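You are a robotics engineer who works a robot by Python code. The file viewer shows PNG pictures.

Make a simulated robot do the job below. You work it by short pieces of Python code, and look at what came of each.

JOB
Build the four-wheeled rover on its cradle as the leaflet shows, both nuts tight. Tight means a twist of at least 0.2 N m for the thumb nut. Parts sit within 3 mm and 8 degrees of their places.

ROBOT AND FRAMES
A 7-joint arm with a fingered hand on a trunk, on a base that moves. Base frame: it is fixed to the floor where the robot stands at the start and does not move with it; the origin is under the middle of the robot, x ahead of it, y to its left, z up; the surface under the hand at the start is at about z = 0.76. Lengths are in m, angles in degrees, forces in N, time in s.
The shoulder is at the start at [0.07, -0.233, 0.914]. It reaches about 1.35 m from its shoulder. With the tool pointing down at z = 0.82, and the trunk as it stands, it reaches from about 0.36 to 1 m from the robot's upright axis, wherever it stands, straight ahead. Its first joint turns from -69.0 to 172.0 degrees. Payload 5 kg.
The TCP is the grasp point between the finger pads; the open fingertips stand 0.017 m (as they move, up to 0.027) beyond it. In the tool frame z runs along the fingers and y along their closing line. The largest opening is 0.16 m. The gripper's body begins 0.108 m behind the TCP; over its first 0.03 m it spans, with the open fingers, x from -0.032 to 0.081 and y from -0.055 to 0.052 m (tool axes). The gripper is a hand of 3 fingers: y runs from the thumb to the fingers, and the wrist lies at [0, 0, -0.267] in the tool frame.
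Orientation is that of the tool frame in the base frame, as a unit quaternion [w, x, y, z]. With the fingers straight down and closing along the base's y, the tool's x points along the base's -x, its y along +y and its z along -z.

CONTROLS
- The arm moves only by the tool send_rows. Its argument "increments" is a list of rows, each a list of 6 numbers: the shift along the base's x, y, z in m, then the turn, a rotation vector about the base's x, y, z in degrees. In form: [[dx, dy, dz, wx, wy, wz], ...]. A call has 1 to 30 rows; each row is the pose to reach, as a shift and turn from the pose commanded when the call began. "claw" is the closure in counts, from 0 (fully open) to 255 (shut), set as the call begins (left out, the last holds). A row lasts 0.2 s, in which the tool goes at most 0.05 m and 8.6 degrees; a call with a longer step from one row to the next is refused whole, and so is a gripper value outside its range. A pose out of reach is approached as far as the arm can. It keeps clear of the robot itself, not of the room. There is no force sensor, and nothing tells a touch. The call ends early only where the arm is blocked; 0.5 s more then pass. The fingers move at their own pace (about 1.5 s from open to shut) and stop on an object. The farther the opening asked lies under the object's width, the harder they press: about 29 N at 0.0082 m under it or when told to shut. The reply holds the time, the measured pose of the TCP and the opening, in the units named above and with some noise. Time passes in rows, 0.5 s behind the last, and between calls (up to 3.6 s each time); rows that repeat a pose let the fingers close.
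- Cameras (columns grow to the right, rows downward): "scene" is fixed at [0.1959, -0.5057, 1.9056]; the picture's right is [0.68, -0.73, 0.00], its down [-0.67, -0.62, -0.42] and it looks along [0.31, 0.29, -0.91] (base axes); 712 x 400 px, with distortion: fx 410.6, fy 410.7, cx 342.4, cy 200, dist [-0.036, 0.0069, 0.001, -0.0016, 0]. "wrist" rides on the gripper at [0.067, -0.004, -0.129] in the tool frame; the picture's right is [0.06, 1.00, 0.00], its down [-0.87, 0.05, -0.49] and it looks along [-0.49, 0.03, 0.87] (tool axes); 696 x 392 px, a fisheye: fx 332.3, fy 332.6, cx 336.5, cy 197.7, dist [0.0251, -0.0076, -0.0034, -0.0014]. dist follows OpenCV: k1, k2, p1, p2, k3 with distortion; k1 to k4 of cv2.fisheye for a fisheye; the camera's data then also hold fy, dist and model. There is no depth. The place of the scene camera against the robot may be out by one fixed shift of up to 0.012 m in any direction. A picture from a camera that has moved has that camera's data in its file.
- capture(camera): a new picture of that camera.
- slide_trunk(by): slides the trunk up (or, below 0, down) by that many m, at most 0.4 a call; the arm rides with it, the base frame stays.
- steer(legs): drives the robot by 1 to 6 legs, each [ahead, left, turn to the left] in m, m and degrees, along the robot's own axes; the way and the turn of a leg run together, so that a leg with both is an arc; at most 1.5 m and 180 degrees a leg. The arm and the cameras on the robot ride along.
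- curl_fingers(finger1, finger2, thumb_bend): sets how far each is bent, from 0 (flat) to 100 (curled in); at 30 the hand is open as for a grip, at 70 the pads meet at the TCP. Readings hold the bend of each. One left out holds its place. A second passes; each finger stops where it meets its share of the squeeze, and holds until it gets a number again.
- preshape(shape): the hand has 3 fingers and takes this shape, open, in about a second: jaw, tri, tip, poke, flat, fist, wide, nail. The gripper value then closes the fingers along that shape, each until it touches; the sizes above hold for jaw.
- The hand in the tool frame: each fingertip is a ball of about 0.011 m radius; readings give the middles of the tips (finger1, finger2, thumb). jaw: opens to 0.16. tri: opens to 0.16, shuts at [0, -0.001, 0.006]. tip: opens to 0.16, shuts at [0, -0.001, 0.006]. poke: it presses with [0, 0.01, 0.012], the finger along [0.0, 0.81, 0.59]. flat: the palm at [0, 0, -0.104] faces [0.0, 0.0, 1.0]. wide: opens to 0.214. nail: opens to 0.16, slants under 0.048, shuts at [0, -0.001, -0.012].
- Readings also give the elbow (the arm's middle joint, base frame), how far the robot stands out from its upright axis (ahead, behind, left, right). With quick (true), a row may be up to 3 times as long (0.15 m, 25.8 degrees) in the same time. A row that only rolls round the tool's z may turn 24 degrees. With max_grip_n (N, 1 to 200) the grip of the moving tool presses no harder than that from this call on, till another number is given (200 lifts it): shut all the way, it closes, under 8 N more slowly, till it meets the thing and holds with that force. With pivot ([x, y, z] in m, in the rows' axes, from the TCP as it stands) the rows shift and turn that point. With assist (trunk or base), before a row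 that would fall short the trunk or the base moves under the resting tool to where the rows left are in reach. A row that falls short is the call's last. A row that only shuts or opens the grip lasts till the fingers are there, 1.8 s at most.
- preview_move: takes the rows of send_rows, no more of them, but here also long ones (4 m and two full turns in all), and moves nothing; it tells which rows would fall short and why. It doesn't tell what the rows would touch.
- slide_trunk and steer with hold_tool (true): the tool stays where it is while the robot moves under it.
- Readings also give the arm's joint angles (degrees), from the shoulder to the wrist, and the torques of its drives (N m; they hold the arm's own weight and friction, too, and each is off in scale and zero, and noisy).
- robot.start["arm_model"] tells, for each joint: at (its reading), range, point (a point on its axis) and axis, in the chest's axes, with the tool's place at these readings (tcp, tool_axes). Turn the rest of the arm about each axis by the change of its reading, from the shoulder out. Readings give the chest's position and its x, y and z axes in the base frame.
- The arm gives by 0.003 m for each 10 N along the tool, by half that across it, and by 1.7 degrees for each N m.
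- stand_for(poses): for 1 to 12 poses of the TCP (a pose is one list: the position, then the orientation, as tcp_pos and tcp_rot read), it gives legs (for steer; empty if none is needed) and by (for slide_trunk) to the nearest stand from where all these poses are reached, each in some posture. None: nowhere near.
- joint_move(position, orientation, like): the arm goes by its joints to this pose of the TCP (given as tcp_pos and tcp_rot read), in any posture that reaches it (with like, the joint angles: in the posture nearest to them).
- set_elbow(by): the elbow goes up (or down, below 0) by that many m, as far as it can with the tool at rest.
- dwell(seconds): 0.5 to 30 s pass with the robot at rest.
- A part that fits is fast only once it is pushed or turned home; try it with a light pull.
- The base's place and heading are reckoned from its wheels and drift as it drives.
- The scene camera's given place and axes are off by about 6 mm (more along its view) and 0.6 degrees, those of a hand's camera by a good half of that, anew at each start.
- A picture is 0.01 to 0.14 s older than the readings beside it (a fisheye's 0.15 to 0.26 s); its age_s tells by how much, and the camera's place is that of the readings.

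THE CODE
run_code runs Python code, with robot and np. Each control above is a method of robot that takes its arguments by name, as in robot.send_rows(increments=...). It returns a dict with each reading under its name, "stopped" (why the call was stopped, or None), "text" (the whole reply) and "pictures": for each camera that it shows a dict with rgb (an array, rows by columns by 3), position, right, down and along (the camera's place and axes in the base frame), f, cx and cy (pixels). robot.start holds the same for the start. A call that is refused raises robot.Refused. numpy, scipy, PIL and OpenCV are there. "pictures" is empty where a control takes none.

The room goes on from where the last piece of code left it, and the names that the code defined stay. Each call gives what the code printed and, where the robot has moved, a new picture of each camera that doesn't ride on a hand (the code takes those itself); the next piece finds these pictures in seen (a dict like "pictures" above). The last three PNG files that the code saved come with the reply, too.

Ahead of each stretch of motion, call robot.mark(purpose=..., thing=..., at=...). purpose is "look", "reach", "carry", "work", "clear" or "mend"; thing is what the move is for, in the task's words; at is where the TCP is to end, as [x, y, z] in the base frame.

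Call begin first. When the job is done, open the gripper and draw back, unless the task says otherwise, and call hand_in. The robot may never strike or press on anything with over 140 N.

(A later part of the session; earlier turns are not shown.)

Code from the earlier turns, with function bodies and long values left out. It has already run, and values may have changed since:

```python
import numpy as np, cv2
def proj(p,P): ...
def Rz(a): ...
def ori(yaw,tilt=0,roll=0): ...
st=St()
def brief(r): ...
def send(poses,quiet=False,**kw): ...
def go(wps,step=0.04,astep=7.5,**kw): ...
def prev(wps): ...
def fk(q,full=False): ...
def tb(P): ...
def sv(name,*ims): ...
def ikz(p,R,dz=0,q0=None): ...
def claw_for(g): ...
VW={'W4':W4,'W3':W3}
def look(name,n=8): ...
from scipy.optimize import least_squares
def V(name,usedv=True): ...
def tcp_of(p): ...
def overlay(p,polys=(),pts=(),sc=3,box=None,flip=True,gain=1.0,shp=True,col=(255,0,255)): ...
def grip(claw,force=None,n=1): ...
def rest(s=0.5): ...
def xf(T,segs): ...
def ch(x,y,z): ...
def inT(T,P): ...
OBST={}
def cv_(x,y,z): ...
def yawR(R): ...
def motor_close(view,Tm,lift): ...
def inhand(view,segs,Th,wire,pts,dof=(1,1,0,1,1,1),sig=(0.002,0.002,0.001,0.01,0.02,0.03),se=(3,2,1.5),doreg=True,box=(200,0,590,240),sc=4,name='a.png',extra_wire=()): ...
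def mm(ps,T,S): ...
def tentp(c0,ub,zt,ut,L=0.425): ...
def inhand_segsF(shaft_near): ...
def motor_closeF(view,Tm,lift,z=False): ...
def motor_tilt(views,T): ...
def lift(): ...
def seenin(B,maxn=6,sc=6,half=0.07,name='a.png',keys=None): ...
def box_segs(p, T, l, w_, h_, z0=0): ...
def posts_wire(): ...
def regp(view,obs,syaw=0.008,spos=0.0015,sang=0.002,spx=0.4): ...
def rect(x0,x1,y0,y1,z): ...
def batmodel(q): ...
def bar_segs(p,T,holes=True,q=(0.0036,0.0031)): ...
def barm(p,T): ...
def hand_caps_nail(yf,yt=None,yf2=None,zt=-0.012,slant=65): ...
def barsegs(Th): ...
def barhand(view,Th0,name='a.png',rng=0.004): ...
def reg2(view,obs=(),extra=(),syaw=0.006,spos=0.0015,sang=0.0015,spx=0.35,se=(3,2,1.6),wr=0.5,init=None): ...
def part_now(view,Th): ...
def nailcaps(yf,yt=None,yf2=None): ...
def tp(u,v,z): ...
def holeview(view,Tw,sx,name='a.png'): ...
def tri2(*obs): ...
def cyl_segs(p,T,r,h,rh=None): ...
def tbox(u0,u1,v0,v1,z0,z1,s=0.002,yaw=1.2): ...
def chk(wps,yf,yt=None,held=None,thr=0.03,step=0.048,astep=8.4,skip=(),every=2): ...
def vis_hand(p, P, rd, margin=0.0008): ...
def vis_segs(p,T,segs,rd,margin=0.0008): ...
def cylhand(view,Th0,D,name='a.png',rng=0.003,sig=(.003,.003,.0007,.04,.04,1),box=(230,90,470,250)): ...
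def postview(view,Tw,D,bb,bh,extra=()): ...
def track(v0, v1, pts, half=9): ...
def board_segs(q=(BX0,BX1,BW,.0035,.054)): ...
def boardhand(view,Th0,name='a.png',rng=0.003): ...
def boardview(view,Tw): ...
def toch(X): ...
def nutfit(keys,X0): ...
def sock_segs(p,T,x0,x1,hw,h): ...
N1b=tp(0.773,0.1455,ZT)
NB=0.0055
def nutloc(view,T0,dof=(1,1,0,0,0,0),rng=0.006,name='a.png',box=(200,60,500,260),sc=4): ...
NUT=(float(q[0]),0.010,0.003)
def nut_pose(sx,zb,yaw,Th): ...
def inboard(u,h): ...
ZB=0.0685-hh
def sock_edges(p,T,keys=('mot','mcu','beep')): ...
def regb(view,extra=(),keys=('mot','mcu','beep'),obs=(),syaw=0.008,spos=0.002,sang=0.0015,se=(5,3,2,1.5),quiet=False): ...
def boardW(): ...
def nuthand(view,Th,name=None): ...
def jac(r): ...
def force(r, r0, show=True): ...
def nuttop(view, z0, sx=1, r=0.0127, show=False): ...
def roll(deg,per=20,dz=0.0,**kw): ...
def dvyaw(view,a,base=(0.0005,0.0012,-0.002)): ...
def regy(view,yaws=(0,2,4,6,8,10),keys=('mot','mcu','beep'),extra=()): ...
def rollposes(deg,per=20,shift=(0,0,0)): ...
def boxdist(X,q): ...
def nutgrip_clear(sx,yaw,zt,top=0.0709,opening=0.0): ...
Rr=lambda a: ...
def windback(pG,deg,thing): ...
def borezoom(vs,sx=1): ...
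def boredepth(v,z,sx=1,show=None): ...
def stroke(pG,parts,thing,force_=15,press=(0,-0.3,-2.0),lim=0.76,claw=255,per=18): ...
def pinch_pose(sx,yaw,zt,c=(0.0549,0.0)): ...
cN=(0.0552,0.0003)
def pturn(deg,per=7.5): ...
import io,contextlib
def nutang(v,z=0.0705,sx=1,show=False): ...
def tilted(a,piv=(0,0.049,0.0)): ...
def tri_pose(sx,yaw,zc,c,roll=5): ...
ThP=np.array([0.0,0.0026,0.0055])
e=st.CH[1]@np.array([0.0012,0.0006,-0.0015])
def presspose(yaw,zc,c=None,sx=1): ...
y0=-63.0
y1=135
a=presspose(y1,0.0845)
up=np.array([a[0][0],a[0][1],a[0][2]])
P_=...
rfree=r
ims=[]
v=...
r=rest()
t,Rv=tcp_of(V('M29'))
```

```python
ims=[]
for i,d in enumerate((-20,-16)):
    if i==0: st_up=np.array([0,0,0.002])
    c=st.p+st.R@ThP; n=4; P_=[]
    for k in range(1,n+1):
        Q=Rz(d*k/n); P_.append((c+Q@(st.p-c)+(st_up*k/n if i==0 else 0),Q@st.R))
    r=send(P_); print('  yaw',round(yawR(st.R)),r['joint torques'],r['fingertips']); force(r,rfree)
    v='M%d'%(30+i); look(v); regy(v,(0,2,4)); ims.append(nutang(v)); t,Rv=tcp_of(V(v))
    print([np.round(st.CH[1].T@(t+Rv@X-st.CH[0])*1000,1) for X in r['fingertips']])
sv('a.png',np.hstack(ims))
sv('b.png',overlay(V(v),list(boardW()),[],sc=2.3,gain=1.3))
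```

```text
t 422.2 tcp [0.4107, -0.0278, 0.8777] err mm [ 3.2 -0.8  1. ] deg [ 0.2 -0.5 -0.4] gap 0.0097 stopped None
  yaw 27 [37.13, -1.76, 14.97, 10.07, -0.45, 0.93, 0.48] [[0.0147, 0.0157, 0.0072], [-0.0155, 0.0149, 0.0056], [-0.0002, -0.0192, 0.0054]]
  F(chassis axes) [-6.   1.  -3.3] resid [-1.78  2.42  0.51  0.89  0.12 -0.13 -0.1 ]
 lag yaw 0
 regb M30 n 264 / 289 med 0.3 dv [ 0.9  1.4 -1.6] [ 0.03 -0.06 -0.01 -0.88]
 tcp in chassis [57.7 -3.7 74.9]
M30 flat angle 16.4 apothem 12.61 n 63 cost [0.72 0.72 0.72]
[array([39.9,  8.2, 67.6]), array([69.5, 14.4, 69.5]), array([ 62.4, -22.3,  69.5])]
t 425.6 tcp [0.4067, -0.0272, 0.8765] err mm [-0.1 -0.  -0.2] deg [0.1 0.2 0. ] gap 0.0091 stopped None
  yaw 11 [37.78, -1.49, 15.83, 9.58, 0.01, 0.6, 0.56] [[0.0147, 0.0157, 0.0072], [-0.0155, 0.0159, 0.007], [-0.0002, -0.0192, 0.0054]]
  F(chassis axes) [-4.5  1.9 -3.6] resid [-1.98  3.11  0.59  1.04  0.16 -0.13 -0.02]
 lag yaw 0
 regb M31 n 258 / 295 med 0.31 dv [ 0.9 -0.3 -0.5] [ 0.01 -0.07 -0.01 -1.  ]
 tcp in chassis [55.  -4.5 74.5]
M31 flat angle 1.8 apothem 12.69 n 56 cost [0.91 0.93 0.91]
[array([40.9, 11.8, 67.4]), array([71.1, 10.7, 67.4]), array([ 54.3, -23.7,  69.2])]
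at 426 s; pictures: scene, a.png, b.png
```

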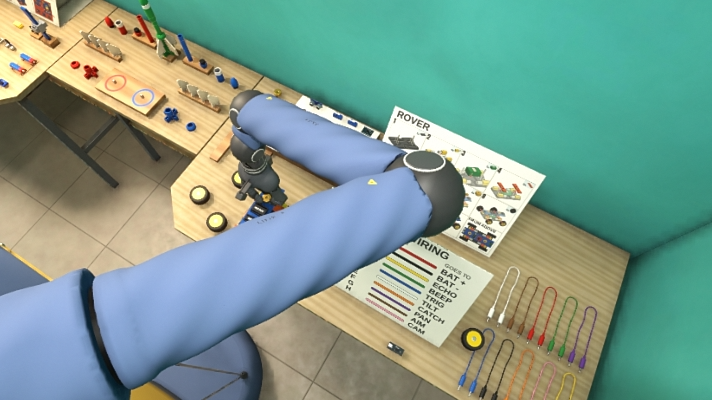

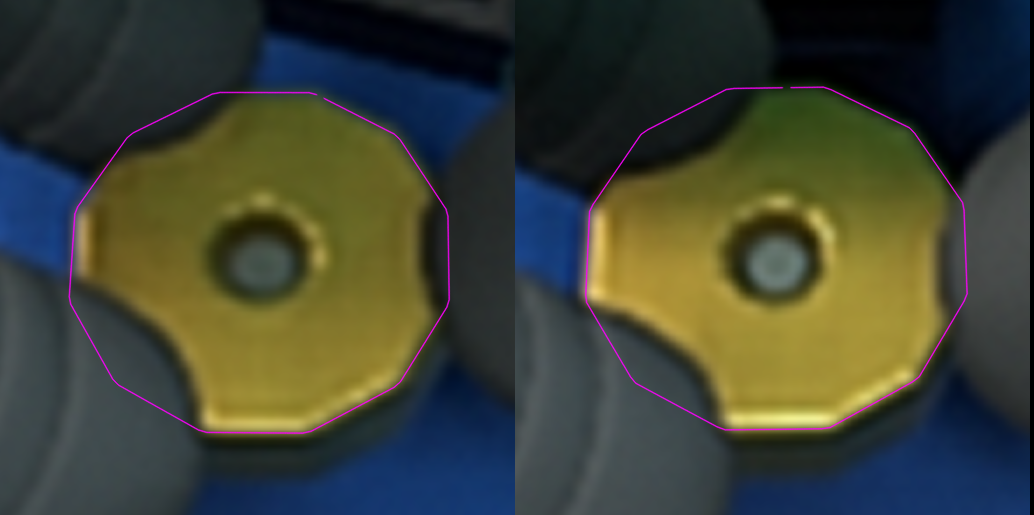

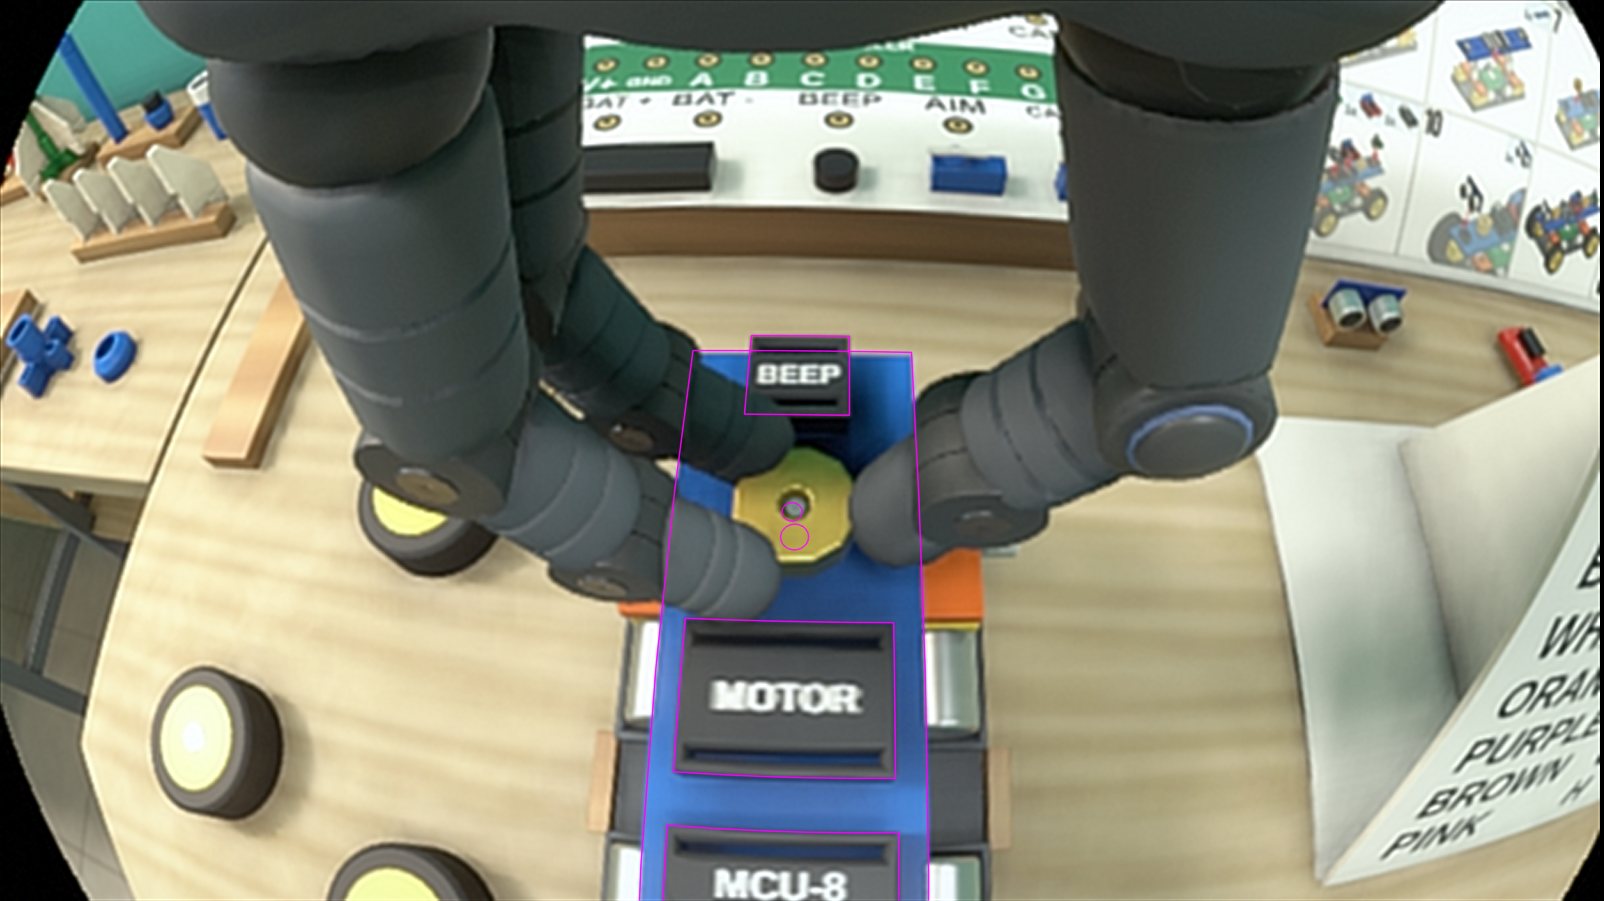

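```python
def boredepth(v,z=0.0705,sx=1):
    p=V(v)
    with contextlib.redirect_stdout(io.StringIO()): c,d=nuttop(v,z,sx)
    u=proj(p,ch(*c)); img=VW[v]['rgb'].astype(float)
    x0,y0=int(round(u[0])),int(round(u[1])); W=12
    sub=img[y0-W:y0+W+1,x0-W:x0+W+1]; Y,X=np.mgrid[y0-W:y0+W+1,x0-W:x0+W+1]
    from scipy.special import erf
    yel=(sub[...,0]+sub[...,1])/2-sub[...,2]; blu=sub[...,2]
    def model(x):
        bx,by,br,sx_,sy_,sr,s=x
        a=0.5*(1+erf((br-np.hypot(X-bx,(Y-by)/0.9))/s/1.414)); b=0.5*(1+erf((sr-np.hypot(X-sx_,(Y-sy_)/0.9))/s/1.414))*a
        A=np.c_[(1-a).ravel(),((1-a)*(X-x0)).ravel(),((1-a)*(Y-y0)).ravel(),(a-b).ravel(),b.ravel()]
        m=(np.hypot(X-u[0],Y-u[1])<10.5).ravel()
        co=np.linalg.lstsq(A[m],sub.reshape(-1,3)[m],rcond=None)[0]
        return (A[m]@co-sub.reshape(-1,3)[m]).ravel()
    x=least_squares(model,[u[0],u[1],7.3,u[0],u[1]-1,4.2,0.8],loss='soft_l1',f_scale=5).x
    g=(proj(p,ch(c[0],c[1],z-0.001))-u)
    print(v,'bore r',round(x[2],2),'stud r',round(x[5],2),'offset px',np.round(x[3:5]-x[:2],2),'depth from bore',round(float((x[3:5]-x[:2])@g/(g@g)),2),'from rim',round(float((x[3:5]-u)@g/(g@g)),2))
for v in('M5','M8','M9','M10','M11','M13','M14','M15','M18','M19','M21','M26','M27','M29','M30','M31'): boredepth(v)
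borezoom((('M13',.0705),('M19',.0705),('M21',.0705),('M29',.0705),('M30',.0705),('M31',.0705)))
```

```text
M5 bore r 7.18 stud r 4.06 offset px [-0.17 -3.06] depth from bore 3.66 from rim 3.72
M8 bore r 7.34 stud r 4.32 offset px [-0.21 -2.63] depth from bore 3.1 from rim 3.19
M9 bore r 7.13 stud r 4.21 offset px [-0.09 -1.85] depth from bore 2.21 from rim 2.3
M10 bore r 7.54 stud r 4.37 offset px [ 0.86 -1.04] depth from bore 1.14 from rim 2.3
M11 bore r 7.59 stud r 4.92 offset px [ 0.23 -1.57] depth from bore 1.98 from rim 2.61
M13 bore r 6.83 stud r 4.27 offset px [-0.46 -1.19] depth from bore 1.57 from rim 1.64
M14 bore r 7.11 stud r 4.57 offset px [-0.69 -1.23] depth from bore 1.56 from rim 1.67
M15 bore r 7.22 stud r 4.31 offset px [-0.83 -1.01] depth from bore 1.34 from rim 1.51
M18 bore r 7.11 stud r 4.59 offset px [-0.57 -0.93] depth from bore 1.26 from rim 1.22
M19 bore r 7.05 stud r 4.39 offset px [-0.66 -1.23] depth from bore 1.56 from rim 1.61
M21 bore r 6.82 stud r 4.47 offset px [-1.01 -1.52] depth from bore 1.81 from rim 1.83
M26 bore r 6.53 stud r 4.3 offset px [ 0.21 -1.66] depth from bore 2.09 from rim 1.63
M27 bore r 7.27 stud r 4.55 offset px [-0.35 -1.87] depth from bore 2.05 from rim 1.67
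M29 bore r 7.35 stud r 4.39 offset px [-0.85 -1.56] depth from bore 1.77 from rim 1.63
M30 bore r 7.08 stud r 4.57 offset px [-0.63 -1.37] depth from bore 1.53 from rim 1.51
M31 bore r 6.97 stud r 4.25 offset px [-0.66 -1.06] depth from bore 1.22 from rim 1.22
M13 centre [54.8  0.3 70.5] r [12.7   3.41] n 118 on stud axis: top z 71.8 miss [-0.   0.2]
M19 centre [54.8  0.3 70.5] r [12.72  3.35] n 117 on stud axis: top z 71.7 miss [-0.   0.1]
M21 centre [54.7  0.2 70.5] r [12.84  3.32] n 111 on stud axis: top z 71.4 miss [-0.   0.1]
M29 centre [55.  -0.7 70.5] r [12.64  3.44] n 91 on stud axis: top z 70.6 miss [ 0.6 -0.7]
M30 centre [54.9 -0.6 70.5] r [12.76  3.42] n 84 on stud axis: top z 71.2 miss [ 0.3 -0.7]
M31 centre [54.6 -0.5 70.5] r [12.64  3.37] n 77 on stud axis: top z 71.0 miss [ 0.1 -0.6]
at 426 s; pictures: a.png
```

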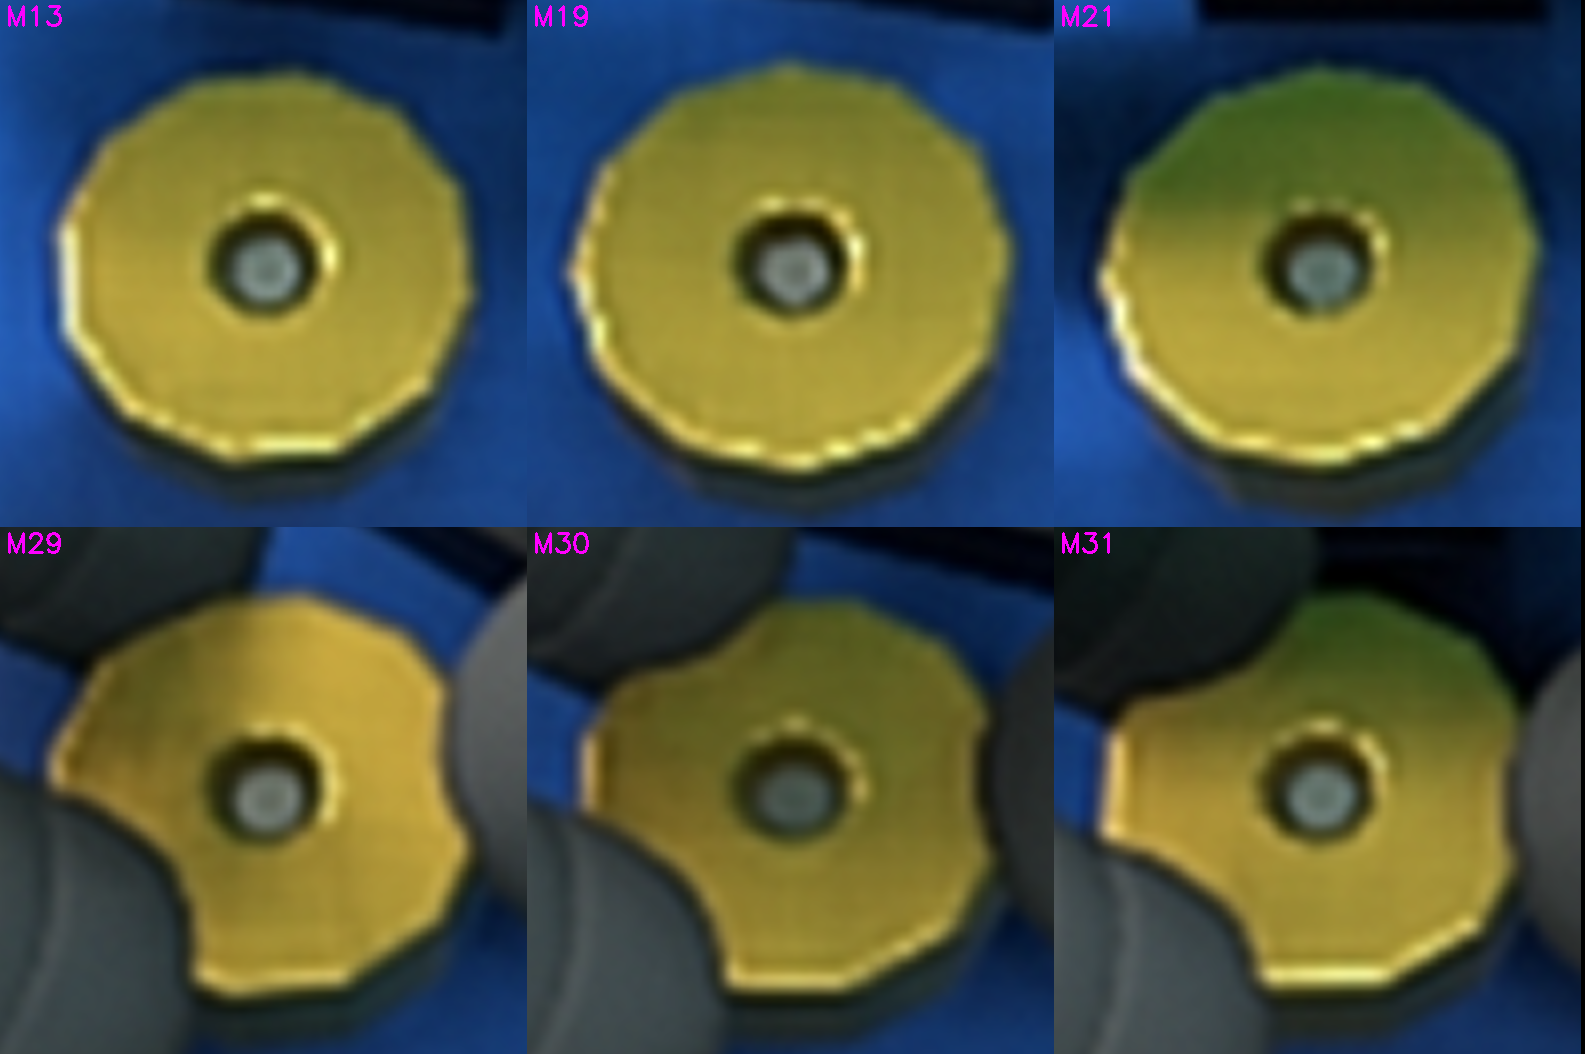

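```python
robot.mark(purpose='work',thing='light pull on the thumb nut',at=list(map(float,st.p+[0,0,0.005])))
rb=st.last
r=go([(st.p+[0,0,0.005],None,0.0015)]); force(r,rb); print(r['joint torques'],r['fingertips'])
look('M32'); 
for v in('M31','M32'):
    print(v,np.round(st.CH[1].T@(tcp_of(V(v,False))[0]-st.CH[0])*1000,1))
st.dv['M32']=st.dv['M31'].copy()
sv('a.png',np.hstack([overlay(V(v),list(boardW()),[],sc=3,box=(220,0,480,290),gain=1.3) for v in('M31','M32')]))
regy('M32',(0,)); boredepth('M32')
```

```text
t 427.2 tcp [0.4079, -0.0285, 0.8808] err mm [ 1.1 -1.3 -0.9] deg [0.1 0.2 0.1] gap 0.0081 stopped None
  F(chassis axes) [ 3.4 -1.4  5.5] resid [-0.26  0.07  0.15 -0.   -0.   -0.    0.02]
[42.62, -0.25, 18.78, 8.39, -0.16, -0.38, 0.58] [[0.0149, 0.0154, 0.0071], [-0.0159, 0.0151, 0.0061], [0.0, -0.017, 0.005]]
M31 [54.  -3.2 75. ]
M32 [52.8 -3.8 79. ]
 lag yaw 0
 regb M32 n 256 / 293 med 0.34 dv [ 1.4  0.7 -1.1] [ 0.01 -0.07 -0.01 -0.97]
 tcp in chassis [54.3 -4.1 78. ]
M32 bore r 6.9 stud r 4.26 offset px [-0.58 -1.19] depth from bore 1.39 from rim 1.28
at 427 s; pictures: scene, a.png
```

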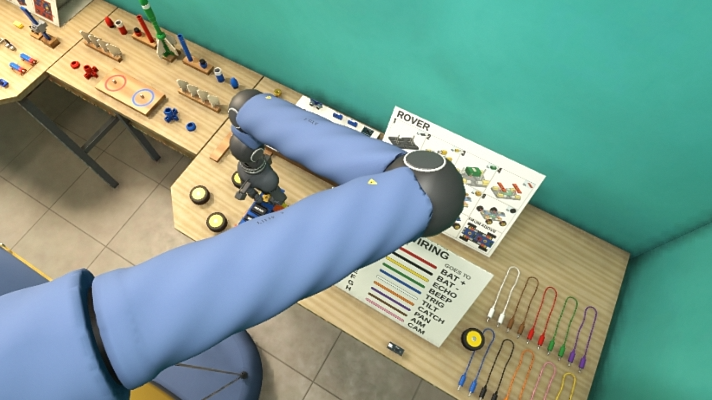

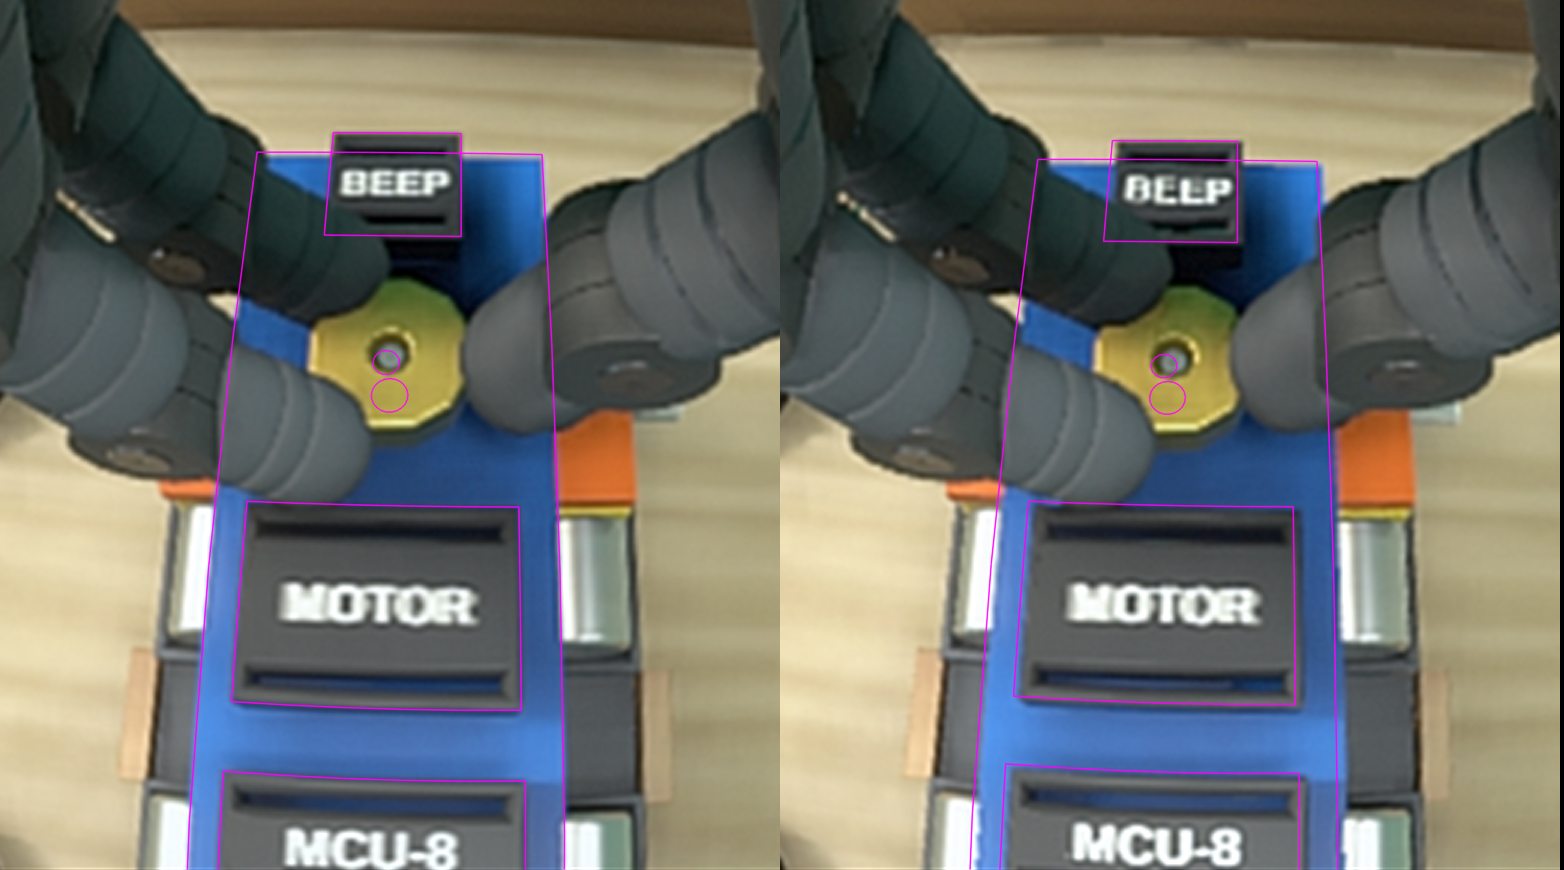

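```python
robot.mark(purpose='reach',thing='thumb nut on the rear stud, fresh grip',at=list(map(float,st.p+cv_(0.3,1.2,-3))))
q=st.p+cv_(0.3,1.2,-2.6); Q=Rz(2)@st.R
r=send([(st.p.copy(),st.R.copy()),(q,Q),(q,Q)],claw=claw_for(0.032)); rfree=r; print(r['joint torques'],r['fingertips'])
look('M33'); regy('M33',(0,)); ims=[nutang('M33')]
robot.mark(purpose='work',thing='tighten the thumb nut on the rear stud',at=list(map(float,q)))
r=grip(claw_for(0.010),200,n=2); force(r,rfree); print(r['joint torques'])
look('M34'); regy('M34',(0,)); ims.append(nutang('M34'))
r=pturn(-5,2.5); force(r,rfree)
look('M35'); regy('M35',(0,)); ims.append(nutang('M35')); t,Rv=tcp_of(V('M35'))
print([np.round(st.CH[1].T@(t+Rv@X-st.CH[0])*1000,1) for X in r['fingertips']])
sv('a.png',np.hstack(ims))
```

```text
t 428.5 tcp [0.4079, -0.0263, 0.8792] err mm [ 1.1 -0.3  0.1] deg [ 0.2  0.1 -0.1] gap 0.0331 stopped None
[42.29, 0.05, 18.32, 7.72, -0.18, -0.53, 0.56] [[0.015, 0.0274, 0.0061], [-0.0149, 0.0271, 0.0073], [0.0001, -0.0276, 0.0044]]
 lag yaw 0
 regb M33 n 290 / 327 med 0.32 dv [ 1.1  0.7 -0.8] [ 0.02 -0.1  -0.01 -1.31]
 tcp in chassis [56.2 -2.5 76.8]
M33 flat angle 3.3 apothem 12.67 n 142 cost [1.78 1.64 1.64]
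t 430.2 tcp [0.4084, -0.0259, 0.8833] err mm [1.6 0.1 4.2] deg [ 0.2 -0.1 -0.1] gap 0.014 stopped None
   tips [[0.0148, 0.0129, 0.0041], [-0.0149, 0.0112, 0.0038], [-0.0003, -0.0107, 0.0004]] bend [70.0, 71.0, 67.0]
  F(chassis axes) [ -2.2   0.9 -10.5] resid [ 0.46 -0.56 -0.17 -0.17 -0.02  0.02  0.09]
[35.83, -1.05, 13.71, 7.31, -0.11, 0.14, 0.65]
 lag yaw 0
 regb M34 n 243 / 268 med 0.27 dv [ 1.2  0.4 -2.5] [ 0.01 -0.06 -0.   -0.86]
 tcp in chassis [56.4 -1.2 79.8]
M34 flat angle 3.7 apothem 12.67 n 25 cost [0.06 0.06 1.24]
t 431.1 tcp [0.4084, -0.0258, 0.8837] err mm [1.8 0.2 4.6] deg [ 0.  -0.5  0. ] gap 0.0136 stopped None
  yaw 8 J7 80.3 torque [33.93, -1.17, 13.01, 7.79, -0.19, 0.45, 0.79] [[0.0148, 0.0129, 0.0041], [-0.0151, 0.0099, 0.004], [-0.0008, -0.0125, 0.001]]
  F(chassis axes) [ -3.4   1.  -11.8] resid [-0.   -0.52  0.04 -0.1  -0.04 -0.    0.23]
 lag yaw 0
 regb M35 n 254 / 275 med 0.3 dv [-0.   0.3 -1.5] [ 0.01 -0.06 -0.   -0.04]
 tcp in chassis [56.5 -1.  81.1]
M35 flat angle 0.5 apothem 12.57 n 30 cost [0.11 0.11 0.11]
[array([42.8, 13. , 76.9]), array([72.3,  7.7, 77.2]), array([ 56.3, -13.5,  80.1])]
at 431 s; pictures: scene, a.png
```

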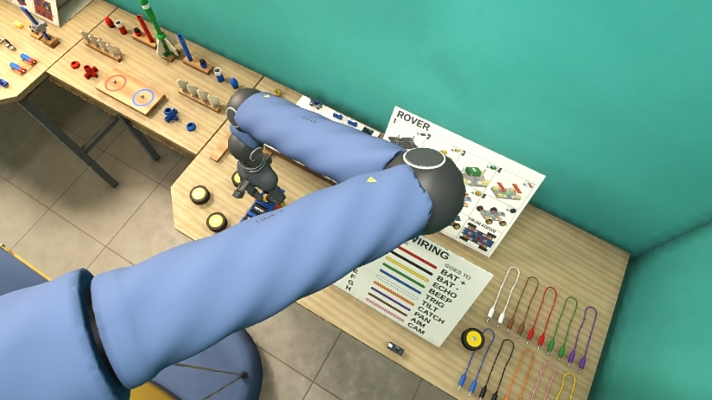

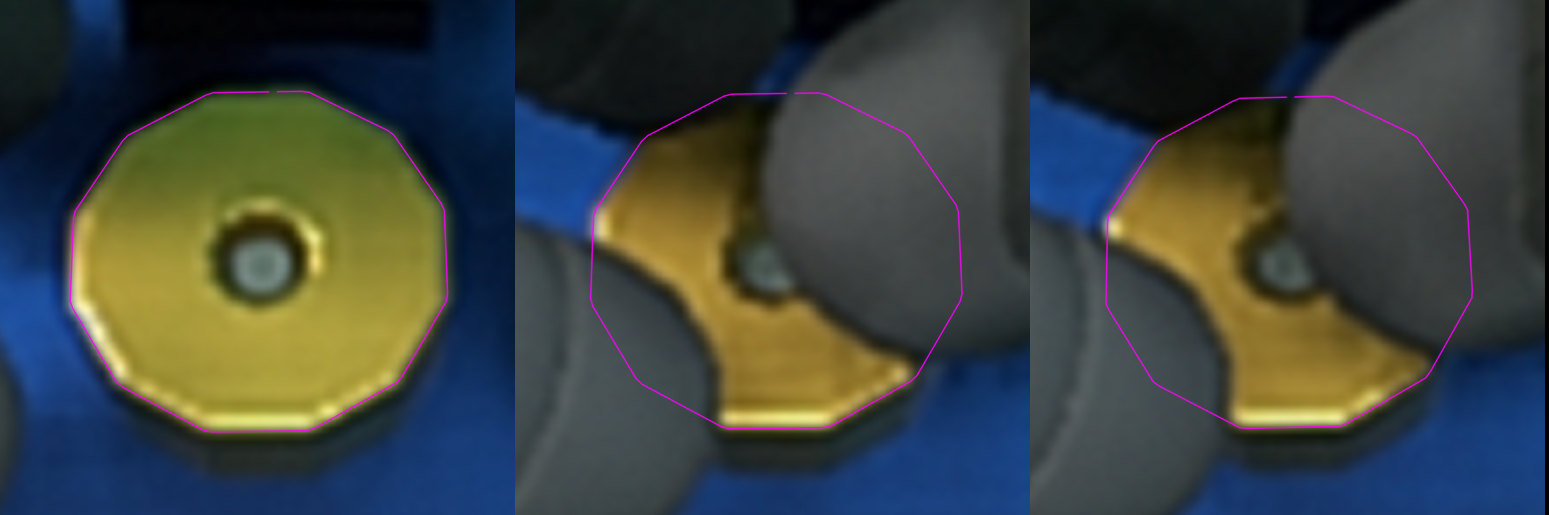

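```python
ThP=np.array([0.0,0.0015,0.0055])
r=go([(st.p+cv_(-0.7,0,-6),None,0.003)]); force(r,rfree); print(r['fingertips'],r['joint torques'])
ims=[]
for i in range(3):
    r=pturn(-26,5.2); force(r,rfree)
    v='M%d'%(36+i); look(v); regy(v,(0,2,4)); ims.append(nutang(v))
    if r['joint torques'][6]>0.98 or (np.array(r['tcp_pos'])-st.p)[2]<0.007: break
sv('a.png',np.hstack(ims))
```

```text
t 432.2 tcp [0.4085, -0.0258, 0.8831] err mm [ 2.6  0.4 10. ] deg [-0.1 -0.6 -0.1] gap 0.0157 stopped None
  F(chassis axes) [ -1.3   3.  -26.7] resid [ 0.38  0.47  0.04 -0.33  0.04  0.1   0.18]
[[0.0148, 0.0129, 0.0041], [-0.0154, 0.0113, 0.0036], [-0.0003, -0.0107, 0.0003]] [27.82, -0.87, 9.0, 4.9, 0.76, 0.21, 0.74]
t 433.6 tcp [0.4084, -0.0266, 0.8828] err mm [ 3.2 -0.5  9.7] deg [ 0.4 -0.2  0.5] gap 0.0152 stopped None
  yaw -18 J7 104.8 torque [26.6, -3.03, 9.04, 6.44, 0.65, 0.79, 0.9] [[0.0154, 0.0142, 0.0039], [-0.0154, 0.0113, 0.0036], [-0.0003, -0.0107, 0.0003]]
  F(chassis axes) [ -3.8   3.9 -24.9] resid [-0.19 -0.82  0.21 -0.24 -0.07  0.01  0.34]
 lag yaw 2
 regb M36 n 269 / 291 med 0.27 dv [ 1.9 -2.3 -2.2] [-0.02 -0.02  0.01  1.4 ]
 tcp in chassis [56.3 -2.2 79.7]
M36 flat angle 10.7 apothem 12.42 n 33 cost [0.25 0.25 0.25]
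t 435.2 tcp [0.4068, -0.027, 0.8838] err mm [ 2.1 -1.3 10.7] deg [0.  0.  0.5] gap 0.0151 stopped None
  yaw -44 J7 130.6 torque [26.91, -1.12, 9.01, 5.23, 1.31, 0.25, 1.06] [[0.0154, 0.0142, 0.0039], [-0.0154, 0.0113, 0.0036], [-0.0003, -0.0107, 0.0003]]
  F(chassis axes) [ -1.4   4.7 -27.7] resid [-0.06  1.23  0.08  0.05  0.08  0.05  0.5 ]
 lag yaw 0
 regb M37 n 317 / 331 med 0.26 dv [ 0.7 -0.6 -1.6] [ 0.   -0.01  0.    0.01]
 tcp in chassis [55.3 -2.8 79.8]
M37 flat angle 16.3 apothem 12.38 n 32 cost [0.28 0.28 0.28]
at 435 s; pictures: scene, a.png
```

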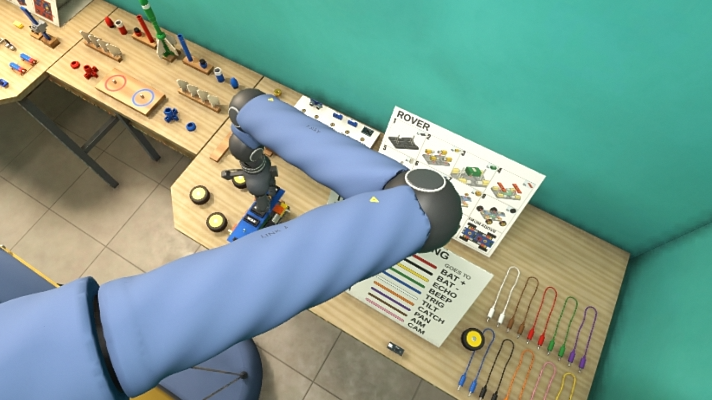

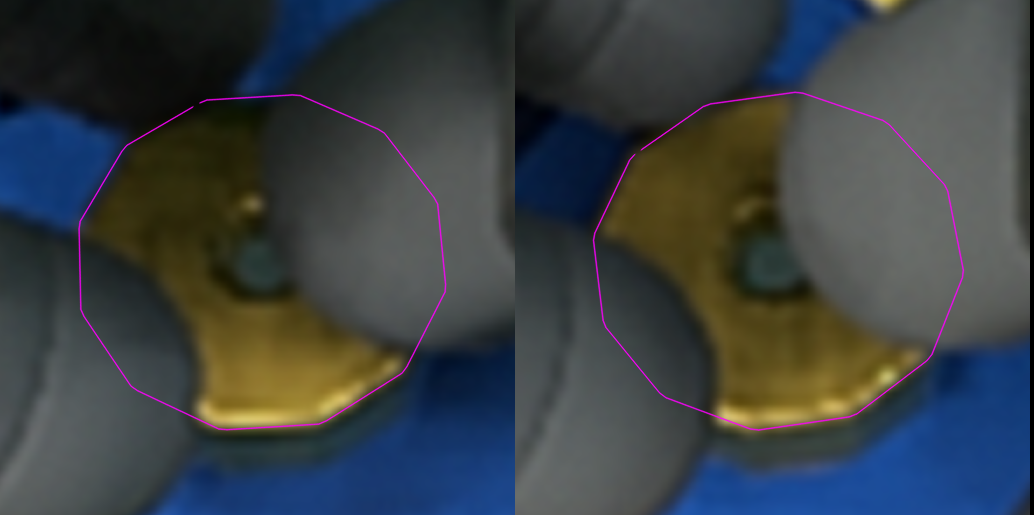

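```python
print(N1b, {k:len(v) for k,v in OBST.items()})
X=N1b[0] if isinstance(N1b,tuple) else N1b
print(tb(X))
```

```text
[0.72950497 0.2941458  0.76      ] {'studs': 678, 'pins': 624, 'walls': 8848, 'cradle': 4436, 'card': 10912, 'leaflet': 10912, 'testboard': 15586, 'wall': 15510, 'motNR': 1446, 'motFL': 1446, 'red': 1946, 'motNL': 1446, 'motFR': 1446, 'battery': 1944, 'barF': 1242, 'barN': 1242, 'strip1': 938, 'strip2': 938, 'spF': 256, 'spN': 256, 'rest': 1380, 'pcb': 5974, 'sock': 3776, 'sensor': 2170}
[0.773  0.1455 0.76  ]
at 435 s; pictures: none, as the robot has not moved
```

```python
seenin(N1b+[0,0,0.008],8,half=0.06,keys=[k for k in VW if not k.endswith('_raw')])
for yaw in(12.6,-10,35,60,102,-77):
  for tilt in(0,6,12):
    R_=ori(yaw,tilt); pg=N1b+[0,0,0.0195]
    print(yaw,tilt,[ikz(pg,R_,dz) [1:] for dz in(0,-0.06,-0.12,-0.2)],ikz(pg,R_,-0.12)[0])
```

```text
[('E3', np.float64(0.21), [375.0, 273.0]), ('E2', np.float64(0.21), [379.0, 276.0]), ('I3', np.float64(0.23), [636.0, 54.0]), ('I2', np.float64(0.23), [635.0, 50.0]), ('E4', np.float64(0.23), [373.0, 244.0]), ('I4', np.float64(0.25), [603.0, 42.0]), ('I1', np.float64(0.25), [600.0, 43.0]), ('E1', np.float64(0.26), [373.0, 220.0]), ('I0', np.float64(0.3), [553.0, 32.0]), ('K3', np.float64(0.37), [296.0, 381.0]), ('K1', np.float64(0.37), [298.0, 375.0]), ('F8', np.float64(0.43), [677.0, 294.0]), ('F7', np.float64(0.43), [676.0, 295.0]), ('F9', np.float64(0.44), [666.0, 281.0])]
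Traceback (most recent call last):
  File "code16", line 3, in ikz
    c,C=chest(st.last); c=c+[0,0,dz]; q,ok,pts=ik(C.T@(np.array(p)-c),C.T@R,st.last['joint angles'] if q0 is None else q0,it=150)
                                               ~~^^^^^^^^^^^^^^^^^^^^^^^^^^^^^^^^^^^^^^^^^^^^^^^^^^^^^^^^^^^^^^^^^^^^^^^^^^^^^^^^
  File "code7", line 24, in ik
    pp,RR,J,pts=jac(q); e=np.r_[p-pp,Rot.from_matrix(R@RR.T).as_rotvec()]
                ~~~^^^
  File "code186", line 2, in jac
    c,C=chest(r); p_,R_,pts,axs=fk(np.array(r['joint angles'],float),True)
        ~~~~~^^^
  File "code7", line 14, in chest
    def chest(r): return np.array(r['chest position']),np.array(r['chest axes']).T
                                  ~^^^^^^^^^^^^^^^^^^
IndexError: only integers, slices (`:`), ellipsis (`...`), numpy.newaxis (`None`) and integer or boolean arrays are valid indices
at 435 s; pictures: none, as the robot has not moved
```

```python
jacW=jac
def force(r,r0,show=True):
    J=jacW(r); d=np.array(r['joint torques'])-np.array(r0['joint torques']); w=1/np.array([.8,.6,.5,.4,.12,.12,.06])
    F=np.linalg.lstsq((J[:3].T*w[:,None])[:6],(d*w)[:6],rcond=None)[0]
    if show: print('  F(chassis axes)',np.round(st.CH[1].T@F,1),'resid',np.round(d-J[:3].T@F,2))
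    return F
def jac(q):
    p_,R_,pts,axs=fk(q,True); J=np.r_[np.cross(axs,p_-pts).T,axs.T]; return p_,R_,J,pts
seenin(N1b+[0,0,0.008],8,half=0.06,keys=[k for k in VW if not k.endswith('_raw')])
for yaw in(12.6,-10,35,60,102,-77):
  for tilt in(0,6,12):
    R_=ori(yaw,tilt); pg=N1b+[0,0,0.0195]
    print(yaw,tilt,[ikz(pg,R_,dz) [1:] for dz in(0,-0.06,-0.12,-0.2)],ikz(pg,R_,-0.12)[0])
```

```text
[('E3', np.float64(0.21), [375.0, 273.0]), ('E2', np.float64(0.21), [379.0, 276.0]), ('I3', np.float64(0.23), [636.0, 54.0]), ('I2', np.float64(0.23), [635.0, 50.0]), ('E4', np.float64(0.23), [373.0, 244.0]), ('I4', np.float64(0.25), [603.0, 42.0]), ('I1', np.float64(0.25), [600.0, 43.0]), ('E1', np.float64(0.26), [373.0, 220.0]), ('I0', np.float64(0.3), [553.0, 32.0]), ('K3', np.float64(0.37), [296.0, 381.0]), ('K1', np.float64(0.37), [298.0, 375.0]), ('F8', np.float64(0.43), [677.0, 294.0]), ('F7', np.float64(0.43), [676.0, 295.0]), ('F9', np.float64(0.44), [666.0, 281.0])]
12.6 0 [(False, -0.02), (False, -0.005), (False, -0.015), (True, -0.015)] [79, -18, -147, 21, -52, 43, 61]
12.6 6 [(False, 0.02), (True, 0.007), (True, 0.007), (True, 0.007)] [76, -11, -111, 26, -65, 6, 43]
12.6 12 [(True, 0.029), (True, 0.029), (True, 0.029), (True, 0.029)] [74, -4, -99, 39, -64, -12, 43]
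-10 0 [(False, -0.02), (False, -0.005), (False, -0.015), (True, -0.015)] [79, -18, -147, 21, -52, 43, 83]
-10 6 [(False, 0.019), (False, 0.007), (True, 0.006), (True, 0.006)] [77, -15, -122, 23, -64, 15, 69]
-10 12 [(False, 0.038), (True, 0.026), (True, 0.026), (True, 0.026)] [74, -9, -99, 31, -68, -14, 63]
35 0 [(False, -0.016), (False, -0.005), (False, -0.015), (True, -0.015)] [79, -18, -147, 21, -52, 43, 38]
35 6 [(False, 0.015), (True, 0.005), (True, 0.005), (True, 0.005)] [76, -9, -109, 28, -64, 6, 20]
35 12 [(True, 0.025), (True, 0.025), (True, 0.025), (True, 0.025)] [74, -2, -99, 42, -62, -9, 21]
60 0 [(False, -0.02), (False, -0.005), (False, -0.015), (True, -0.015)] [79, -18, -147, 21, -52, 43, 13]
60 6 [(False, 0.008), (True, -0.001), (True, -0.001), (True, -0.001)] [77, -9, -112, 28, -63, 11, -4]
60 12 [(True, 0.014), (True, 0.014), (True, 0.014), (True, 0.014)] [75, -1, -100, 40, -60, -2, -5]
102 0 [(False, -0.016), (False, -0.005), (False, -0.015), (True, -0.015)] [79, -18, -147, 21, -52, 43, -29]
102 6 [(False, -0.014), (False, -0.014), (True, -0.015), (True, -0.015)] [79, -13, -130, 24, -57, 32, -38]
102 12 [(False, -0.013), (True, -0.016), (True, -0.016), (True, -0.016)] [77, -8, -116, 27, -59, 23, -45]
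-77 0 [(False, -0.002), (False, -0.005), (True, -0.015), (True, -0.015)] [78, -19, -147, 20, -53, 43, 149]
-77 6 [(False, -0.001), (False, 0.002), (False, 0.002), (True, -0.014)] [79, -23, -147, 18, -48, 52, 159]
-77 12 [(False, -0.0), (False, -0.009), (False, -0.011), (False, -0.009)] [81, -23, -147, 19, -38, 62, 171]
at 435 s; pictures: none, as the robot has not moved
```

```python
seenin(N1b+[0,0,0.008],8,half=0.06,name='c.png',keys=[k for k in VW if not k.endswith('_raw')])
for tilt in(8,9,10):
    R_=ori(20,tilt); pg=N1b+[0,0,0.0195]
    print(tilt,[ikz(pg,R_,dz) for dz in(0,-0.03,-0.06)])
    prev([(pg,R_)])
```

```text
[('E3', np.float64(0.21), [375.0, 273.0]), ('E2', np.float64(0.21), [379.0, 276.0]), ('I3', np.float64(0.23), [636.0, 54.0]), ('I2', np.float64(0.23), [635.0, 50.0]), ('E4', np.float64(0.23), [373.0, 244.0]), ('I4', np.float64(0.25), [603.0, 42.0]), ('I1', np.float64(0.25), [600.0, 43.0]), ('E1', np.float64(0.26), [373.0, 220.0]), ('I0', np.float64(0.3), [553.0, 32.0]), ('K3', np.float64(0.37), [296.0, 381.0]), ('K1', np.float64(0.37), [298.0, 375.0]), ('F8', np.float64(0.43), [677.0, 294.0]), ('F7', np.float64(0.43), [676.0, 295.0]), ('F9', np.float64(0.44), [666.0, 281.0])]
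8 [([68, -20, -147, 13, -41, 35, 58], False, 0.019), ([71, -17, -135, 19, -50, 23, 47], True, 0.014), ([72, -13, -116, 21, -59, 8, 35], True, 0.014)]
every row is in reach
fingertips at the last pose, as now bent (base frame): [[0.712, 0.301, 0.773], [0.741, 0.309, 0.777], [0.733, 0.283, 0.779]]
9 [([69, -18, -147, 17, -43, 29, 56], True, 0.018), ([71, -15, -127, 19, -53, 16, 41], True, 0.018), ([71, -11, -104, 22, -61, -3, 29], True, 0.018)]
every row is in reach
fingertips at the last pose, as now bent (base frame): [[0.712, 0.301, 0.773], [0.741, 0.309, 0.778], [0.733, 0.283, 0.779]]
10 [([69, -17, -140, 17, -46, 24, 50], True, 0.021), ([70, -14, -116, 19, -56, 6, 35], True, 0.021), ([69, -9, -95, 25, -62, -11, 25], True, 0.021)]
every row is in reach
fingertips at the last pose, as now bent (base frame): [[0.712, 0.301, 0.773], [0.741, 0.309, 0.778], [0.733, 0.283, 0.779]]
at 435 s; pictures: scene
```

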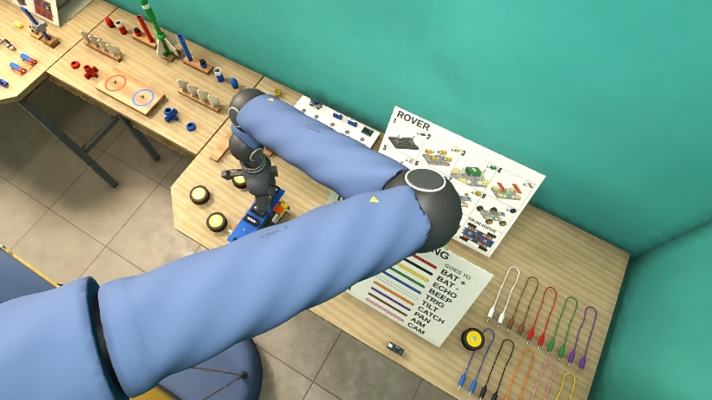

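```python
ims=[]
for k in('E3','E2','E4','E1','I3','I0'):
    p=V(k); u=proj(p,N1b+[0,0,0.008]); 
    ims.append(overlay(p,xf((N1b+[0,0,NB],np.eye(3)),cyl_segs(p,(N1b+[0,0,NB],np.eye(3)),*NUT)),sc=4,box=(u[0]-65,u[1]-55,u[0]+65,u[1]+55))[:435,:515])
sv('a.png',np.vstack([np.hstack(ims[:3]),np.hstack(ims[3:])]))
```

```text
at 435 s; pictures: a.png
```

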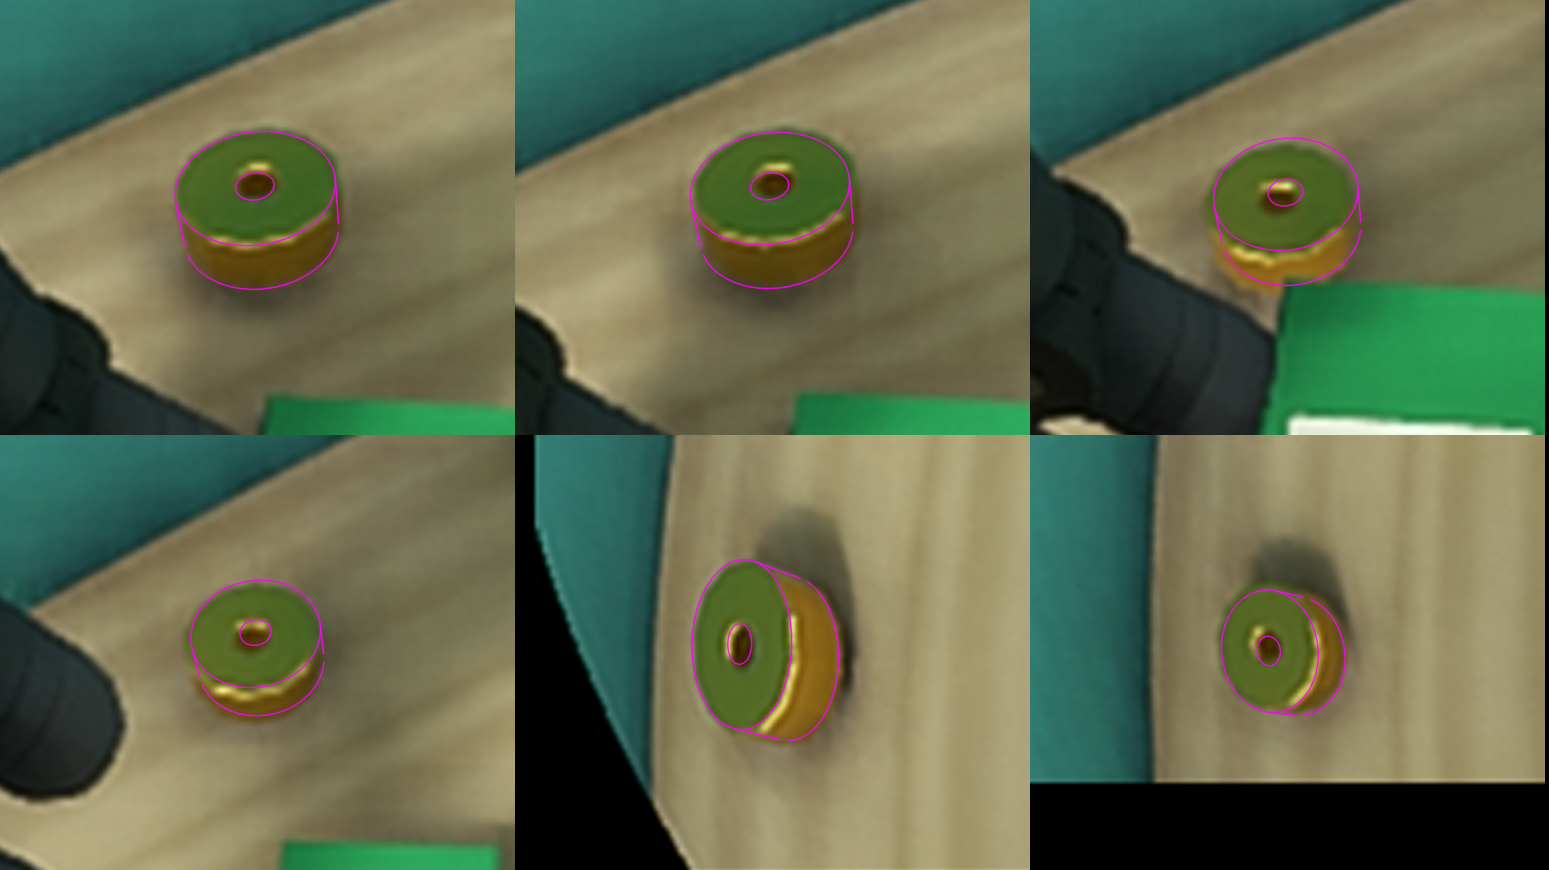

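```python
def cylpts(c,r,z0,z1,s=0.002):
    th=np.arange(0,2*np.pi,s/r); P=[np.c_[r*np.cos(th),r*np.sin(th),z+0*th] for z in np.arange(z0,z1+1e-6,s)]
    for rr in np.arange(s,r,s):
        t2=np.arange(0,2*np.pi,s/rr); P.append(np.c_[rr*np.cos(t2),rr*np.sin(t2),z1+0*t2])
    return np.concatenate(P)+[c[0],c[1],0]
OBST['nutF']=inT(st.CH,cylpts((.055,0),.013,ZB,.0707))
Rn=ori(14,8,3); thn=np.array([0,0.0026,0.0055])
pg=N1b+[0,0,0.0130]-Rn@thn; ph=pg+[0,0,0.035]
robot.mark(purpose='clear',thing='thumb nut on the rear stud',at=list(map(float,st.p+[0,0,0.022])))
go([(st.p+[0,0,0.012],None,0.006),(st.p+[0,0,0.022],None,0.01)])
look('M38'); regy('M38',(0,)); sv('b.png',nutang('M38'))
wps=[(st.p+[0.03,0.02,0.03],ori(-36)),(tp(0.70,0.105,0.88),ori(10,8,2)),(ph,Rn,0.03)]
P_=chk(wps,0.030,skip=('nutF',))
robot.mark(purpose='reach',thing='second thumb nut',at=list(map(float,pg)))
r=send(P_+[P_[-1]],claw=claw_for(0.040),max_grip_n=10)
look('N0'); TN2=nutloc('N0',(N1b+[0,0,NB],np.eye(3)))
```

```text
t 436.2 tcp [0.4041, -0.0287, 0.896] err mm [-0.6 -3.   0.9] deg [ 0.2 -0.1 -0.2] gap 0.0122 stopped None
 lag yaw 0
 regb M38 n 217 / 342 med 0.31 dv [-0.3 -0.9 -9.6] [ 0.   -0.02  0.01  1.26]
 tcp in chassis [49.8 -1.5 85.7]
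M38 flat angle 16.6 apothem 12.83 n 35 cost [0.35 0.35 0.38]
  clear: {'wall': (18.3, 'f2tip', 12)} of 13
  arm (0.014, True, 40, 9) ok True J7 [127, 112, 96, 79, 58, 46, 40, 40]
every row is in reach
fingertips at the last pose, as now bent (base frame): [[0.713, 0.298, 0.808], [0.742, 0.304, 0.812], [0.733, 0.279, 0.811]]
t 440.4 tcp [0.7307, 0.2915, 0.8127] err mm [ 1.2  0.3 -0.6] deg [ 0.3  0.  -0.1] gap 0.0398 stopped None
 view 0 n 71 / 88 med|e| 0.32 per edge [-0.3, 0.0, -0.4, -1.2, -0.2]
 sd [0.07 0.06] par []
[0.7722 0.1456 0.7655] disc underside in tool [ 7.5 -0.2 47.2]
at 440 s; pictures: scene, b.png, a.png
```

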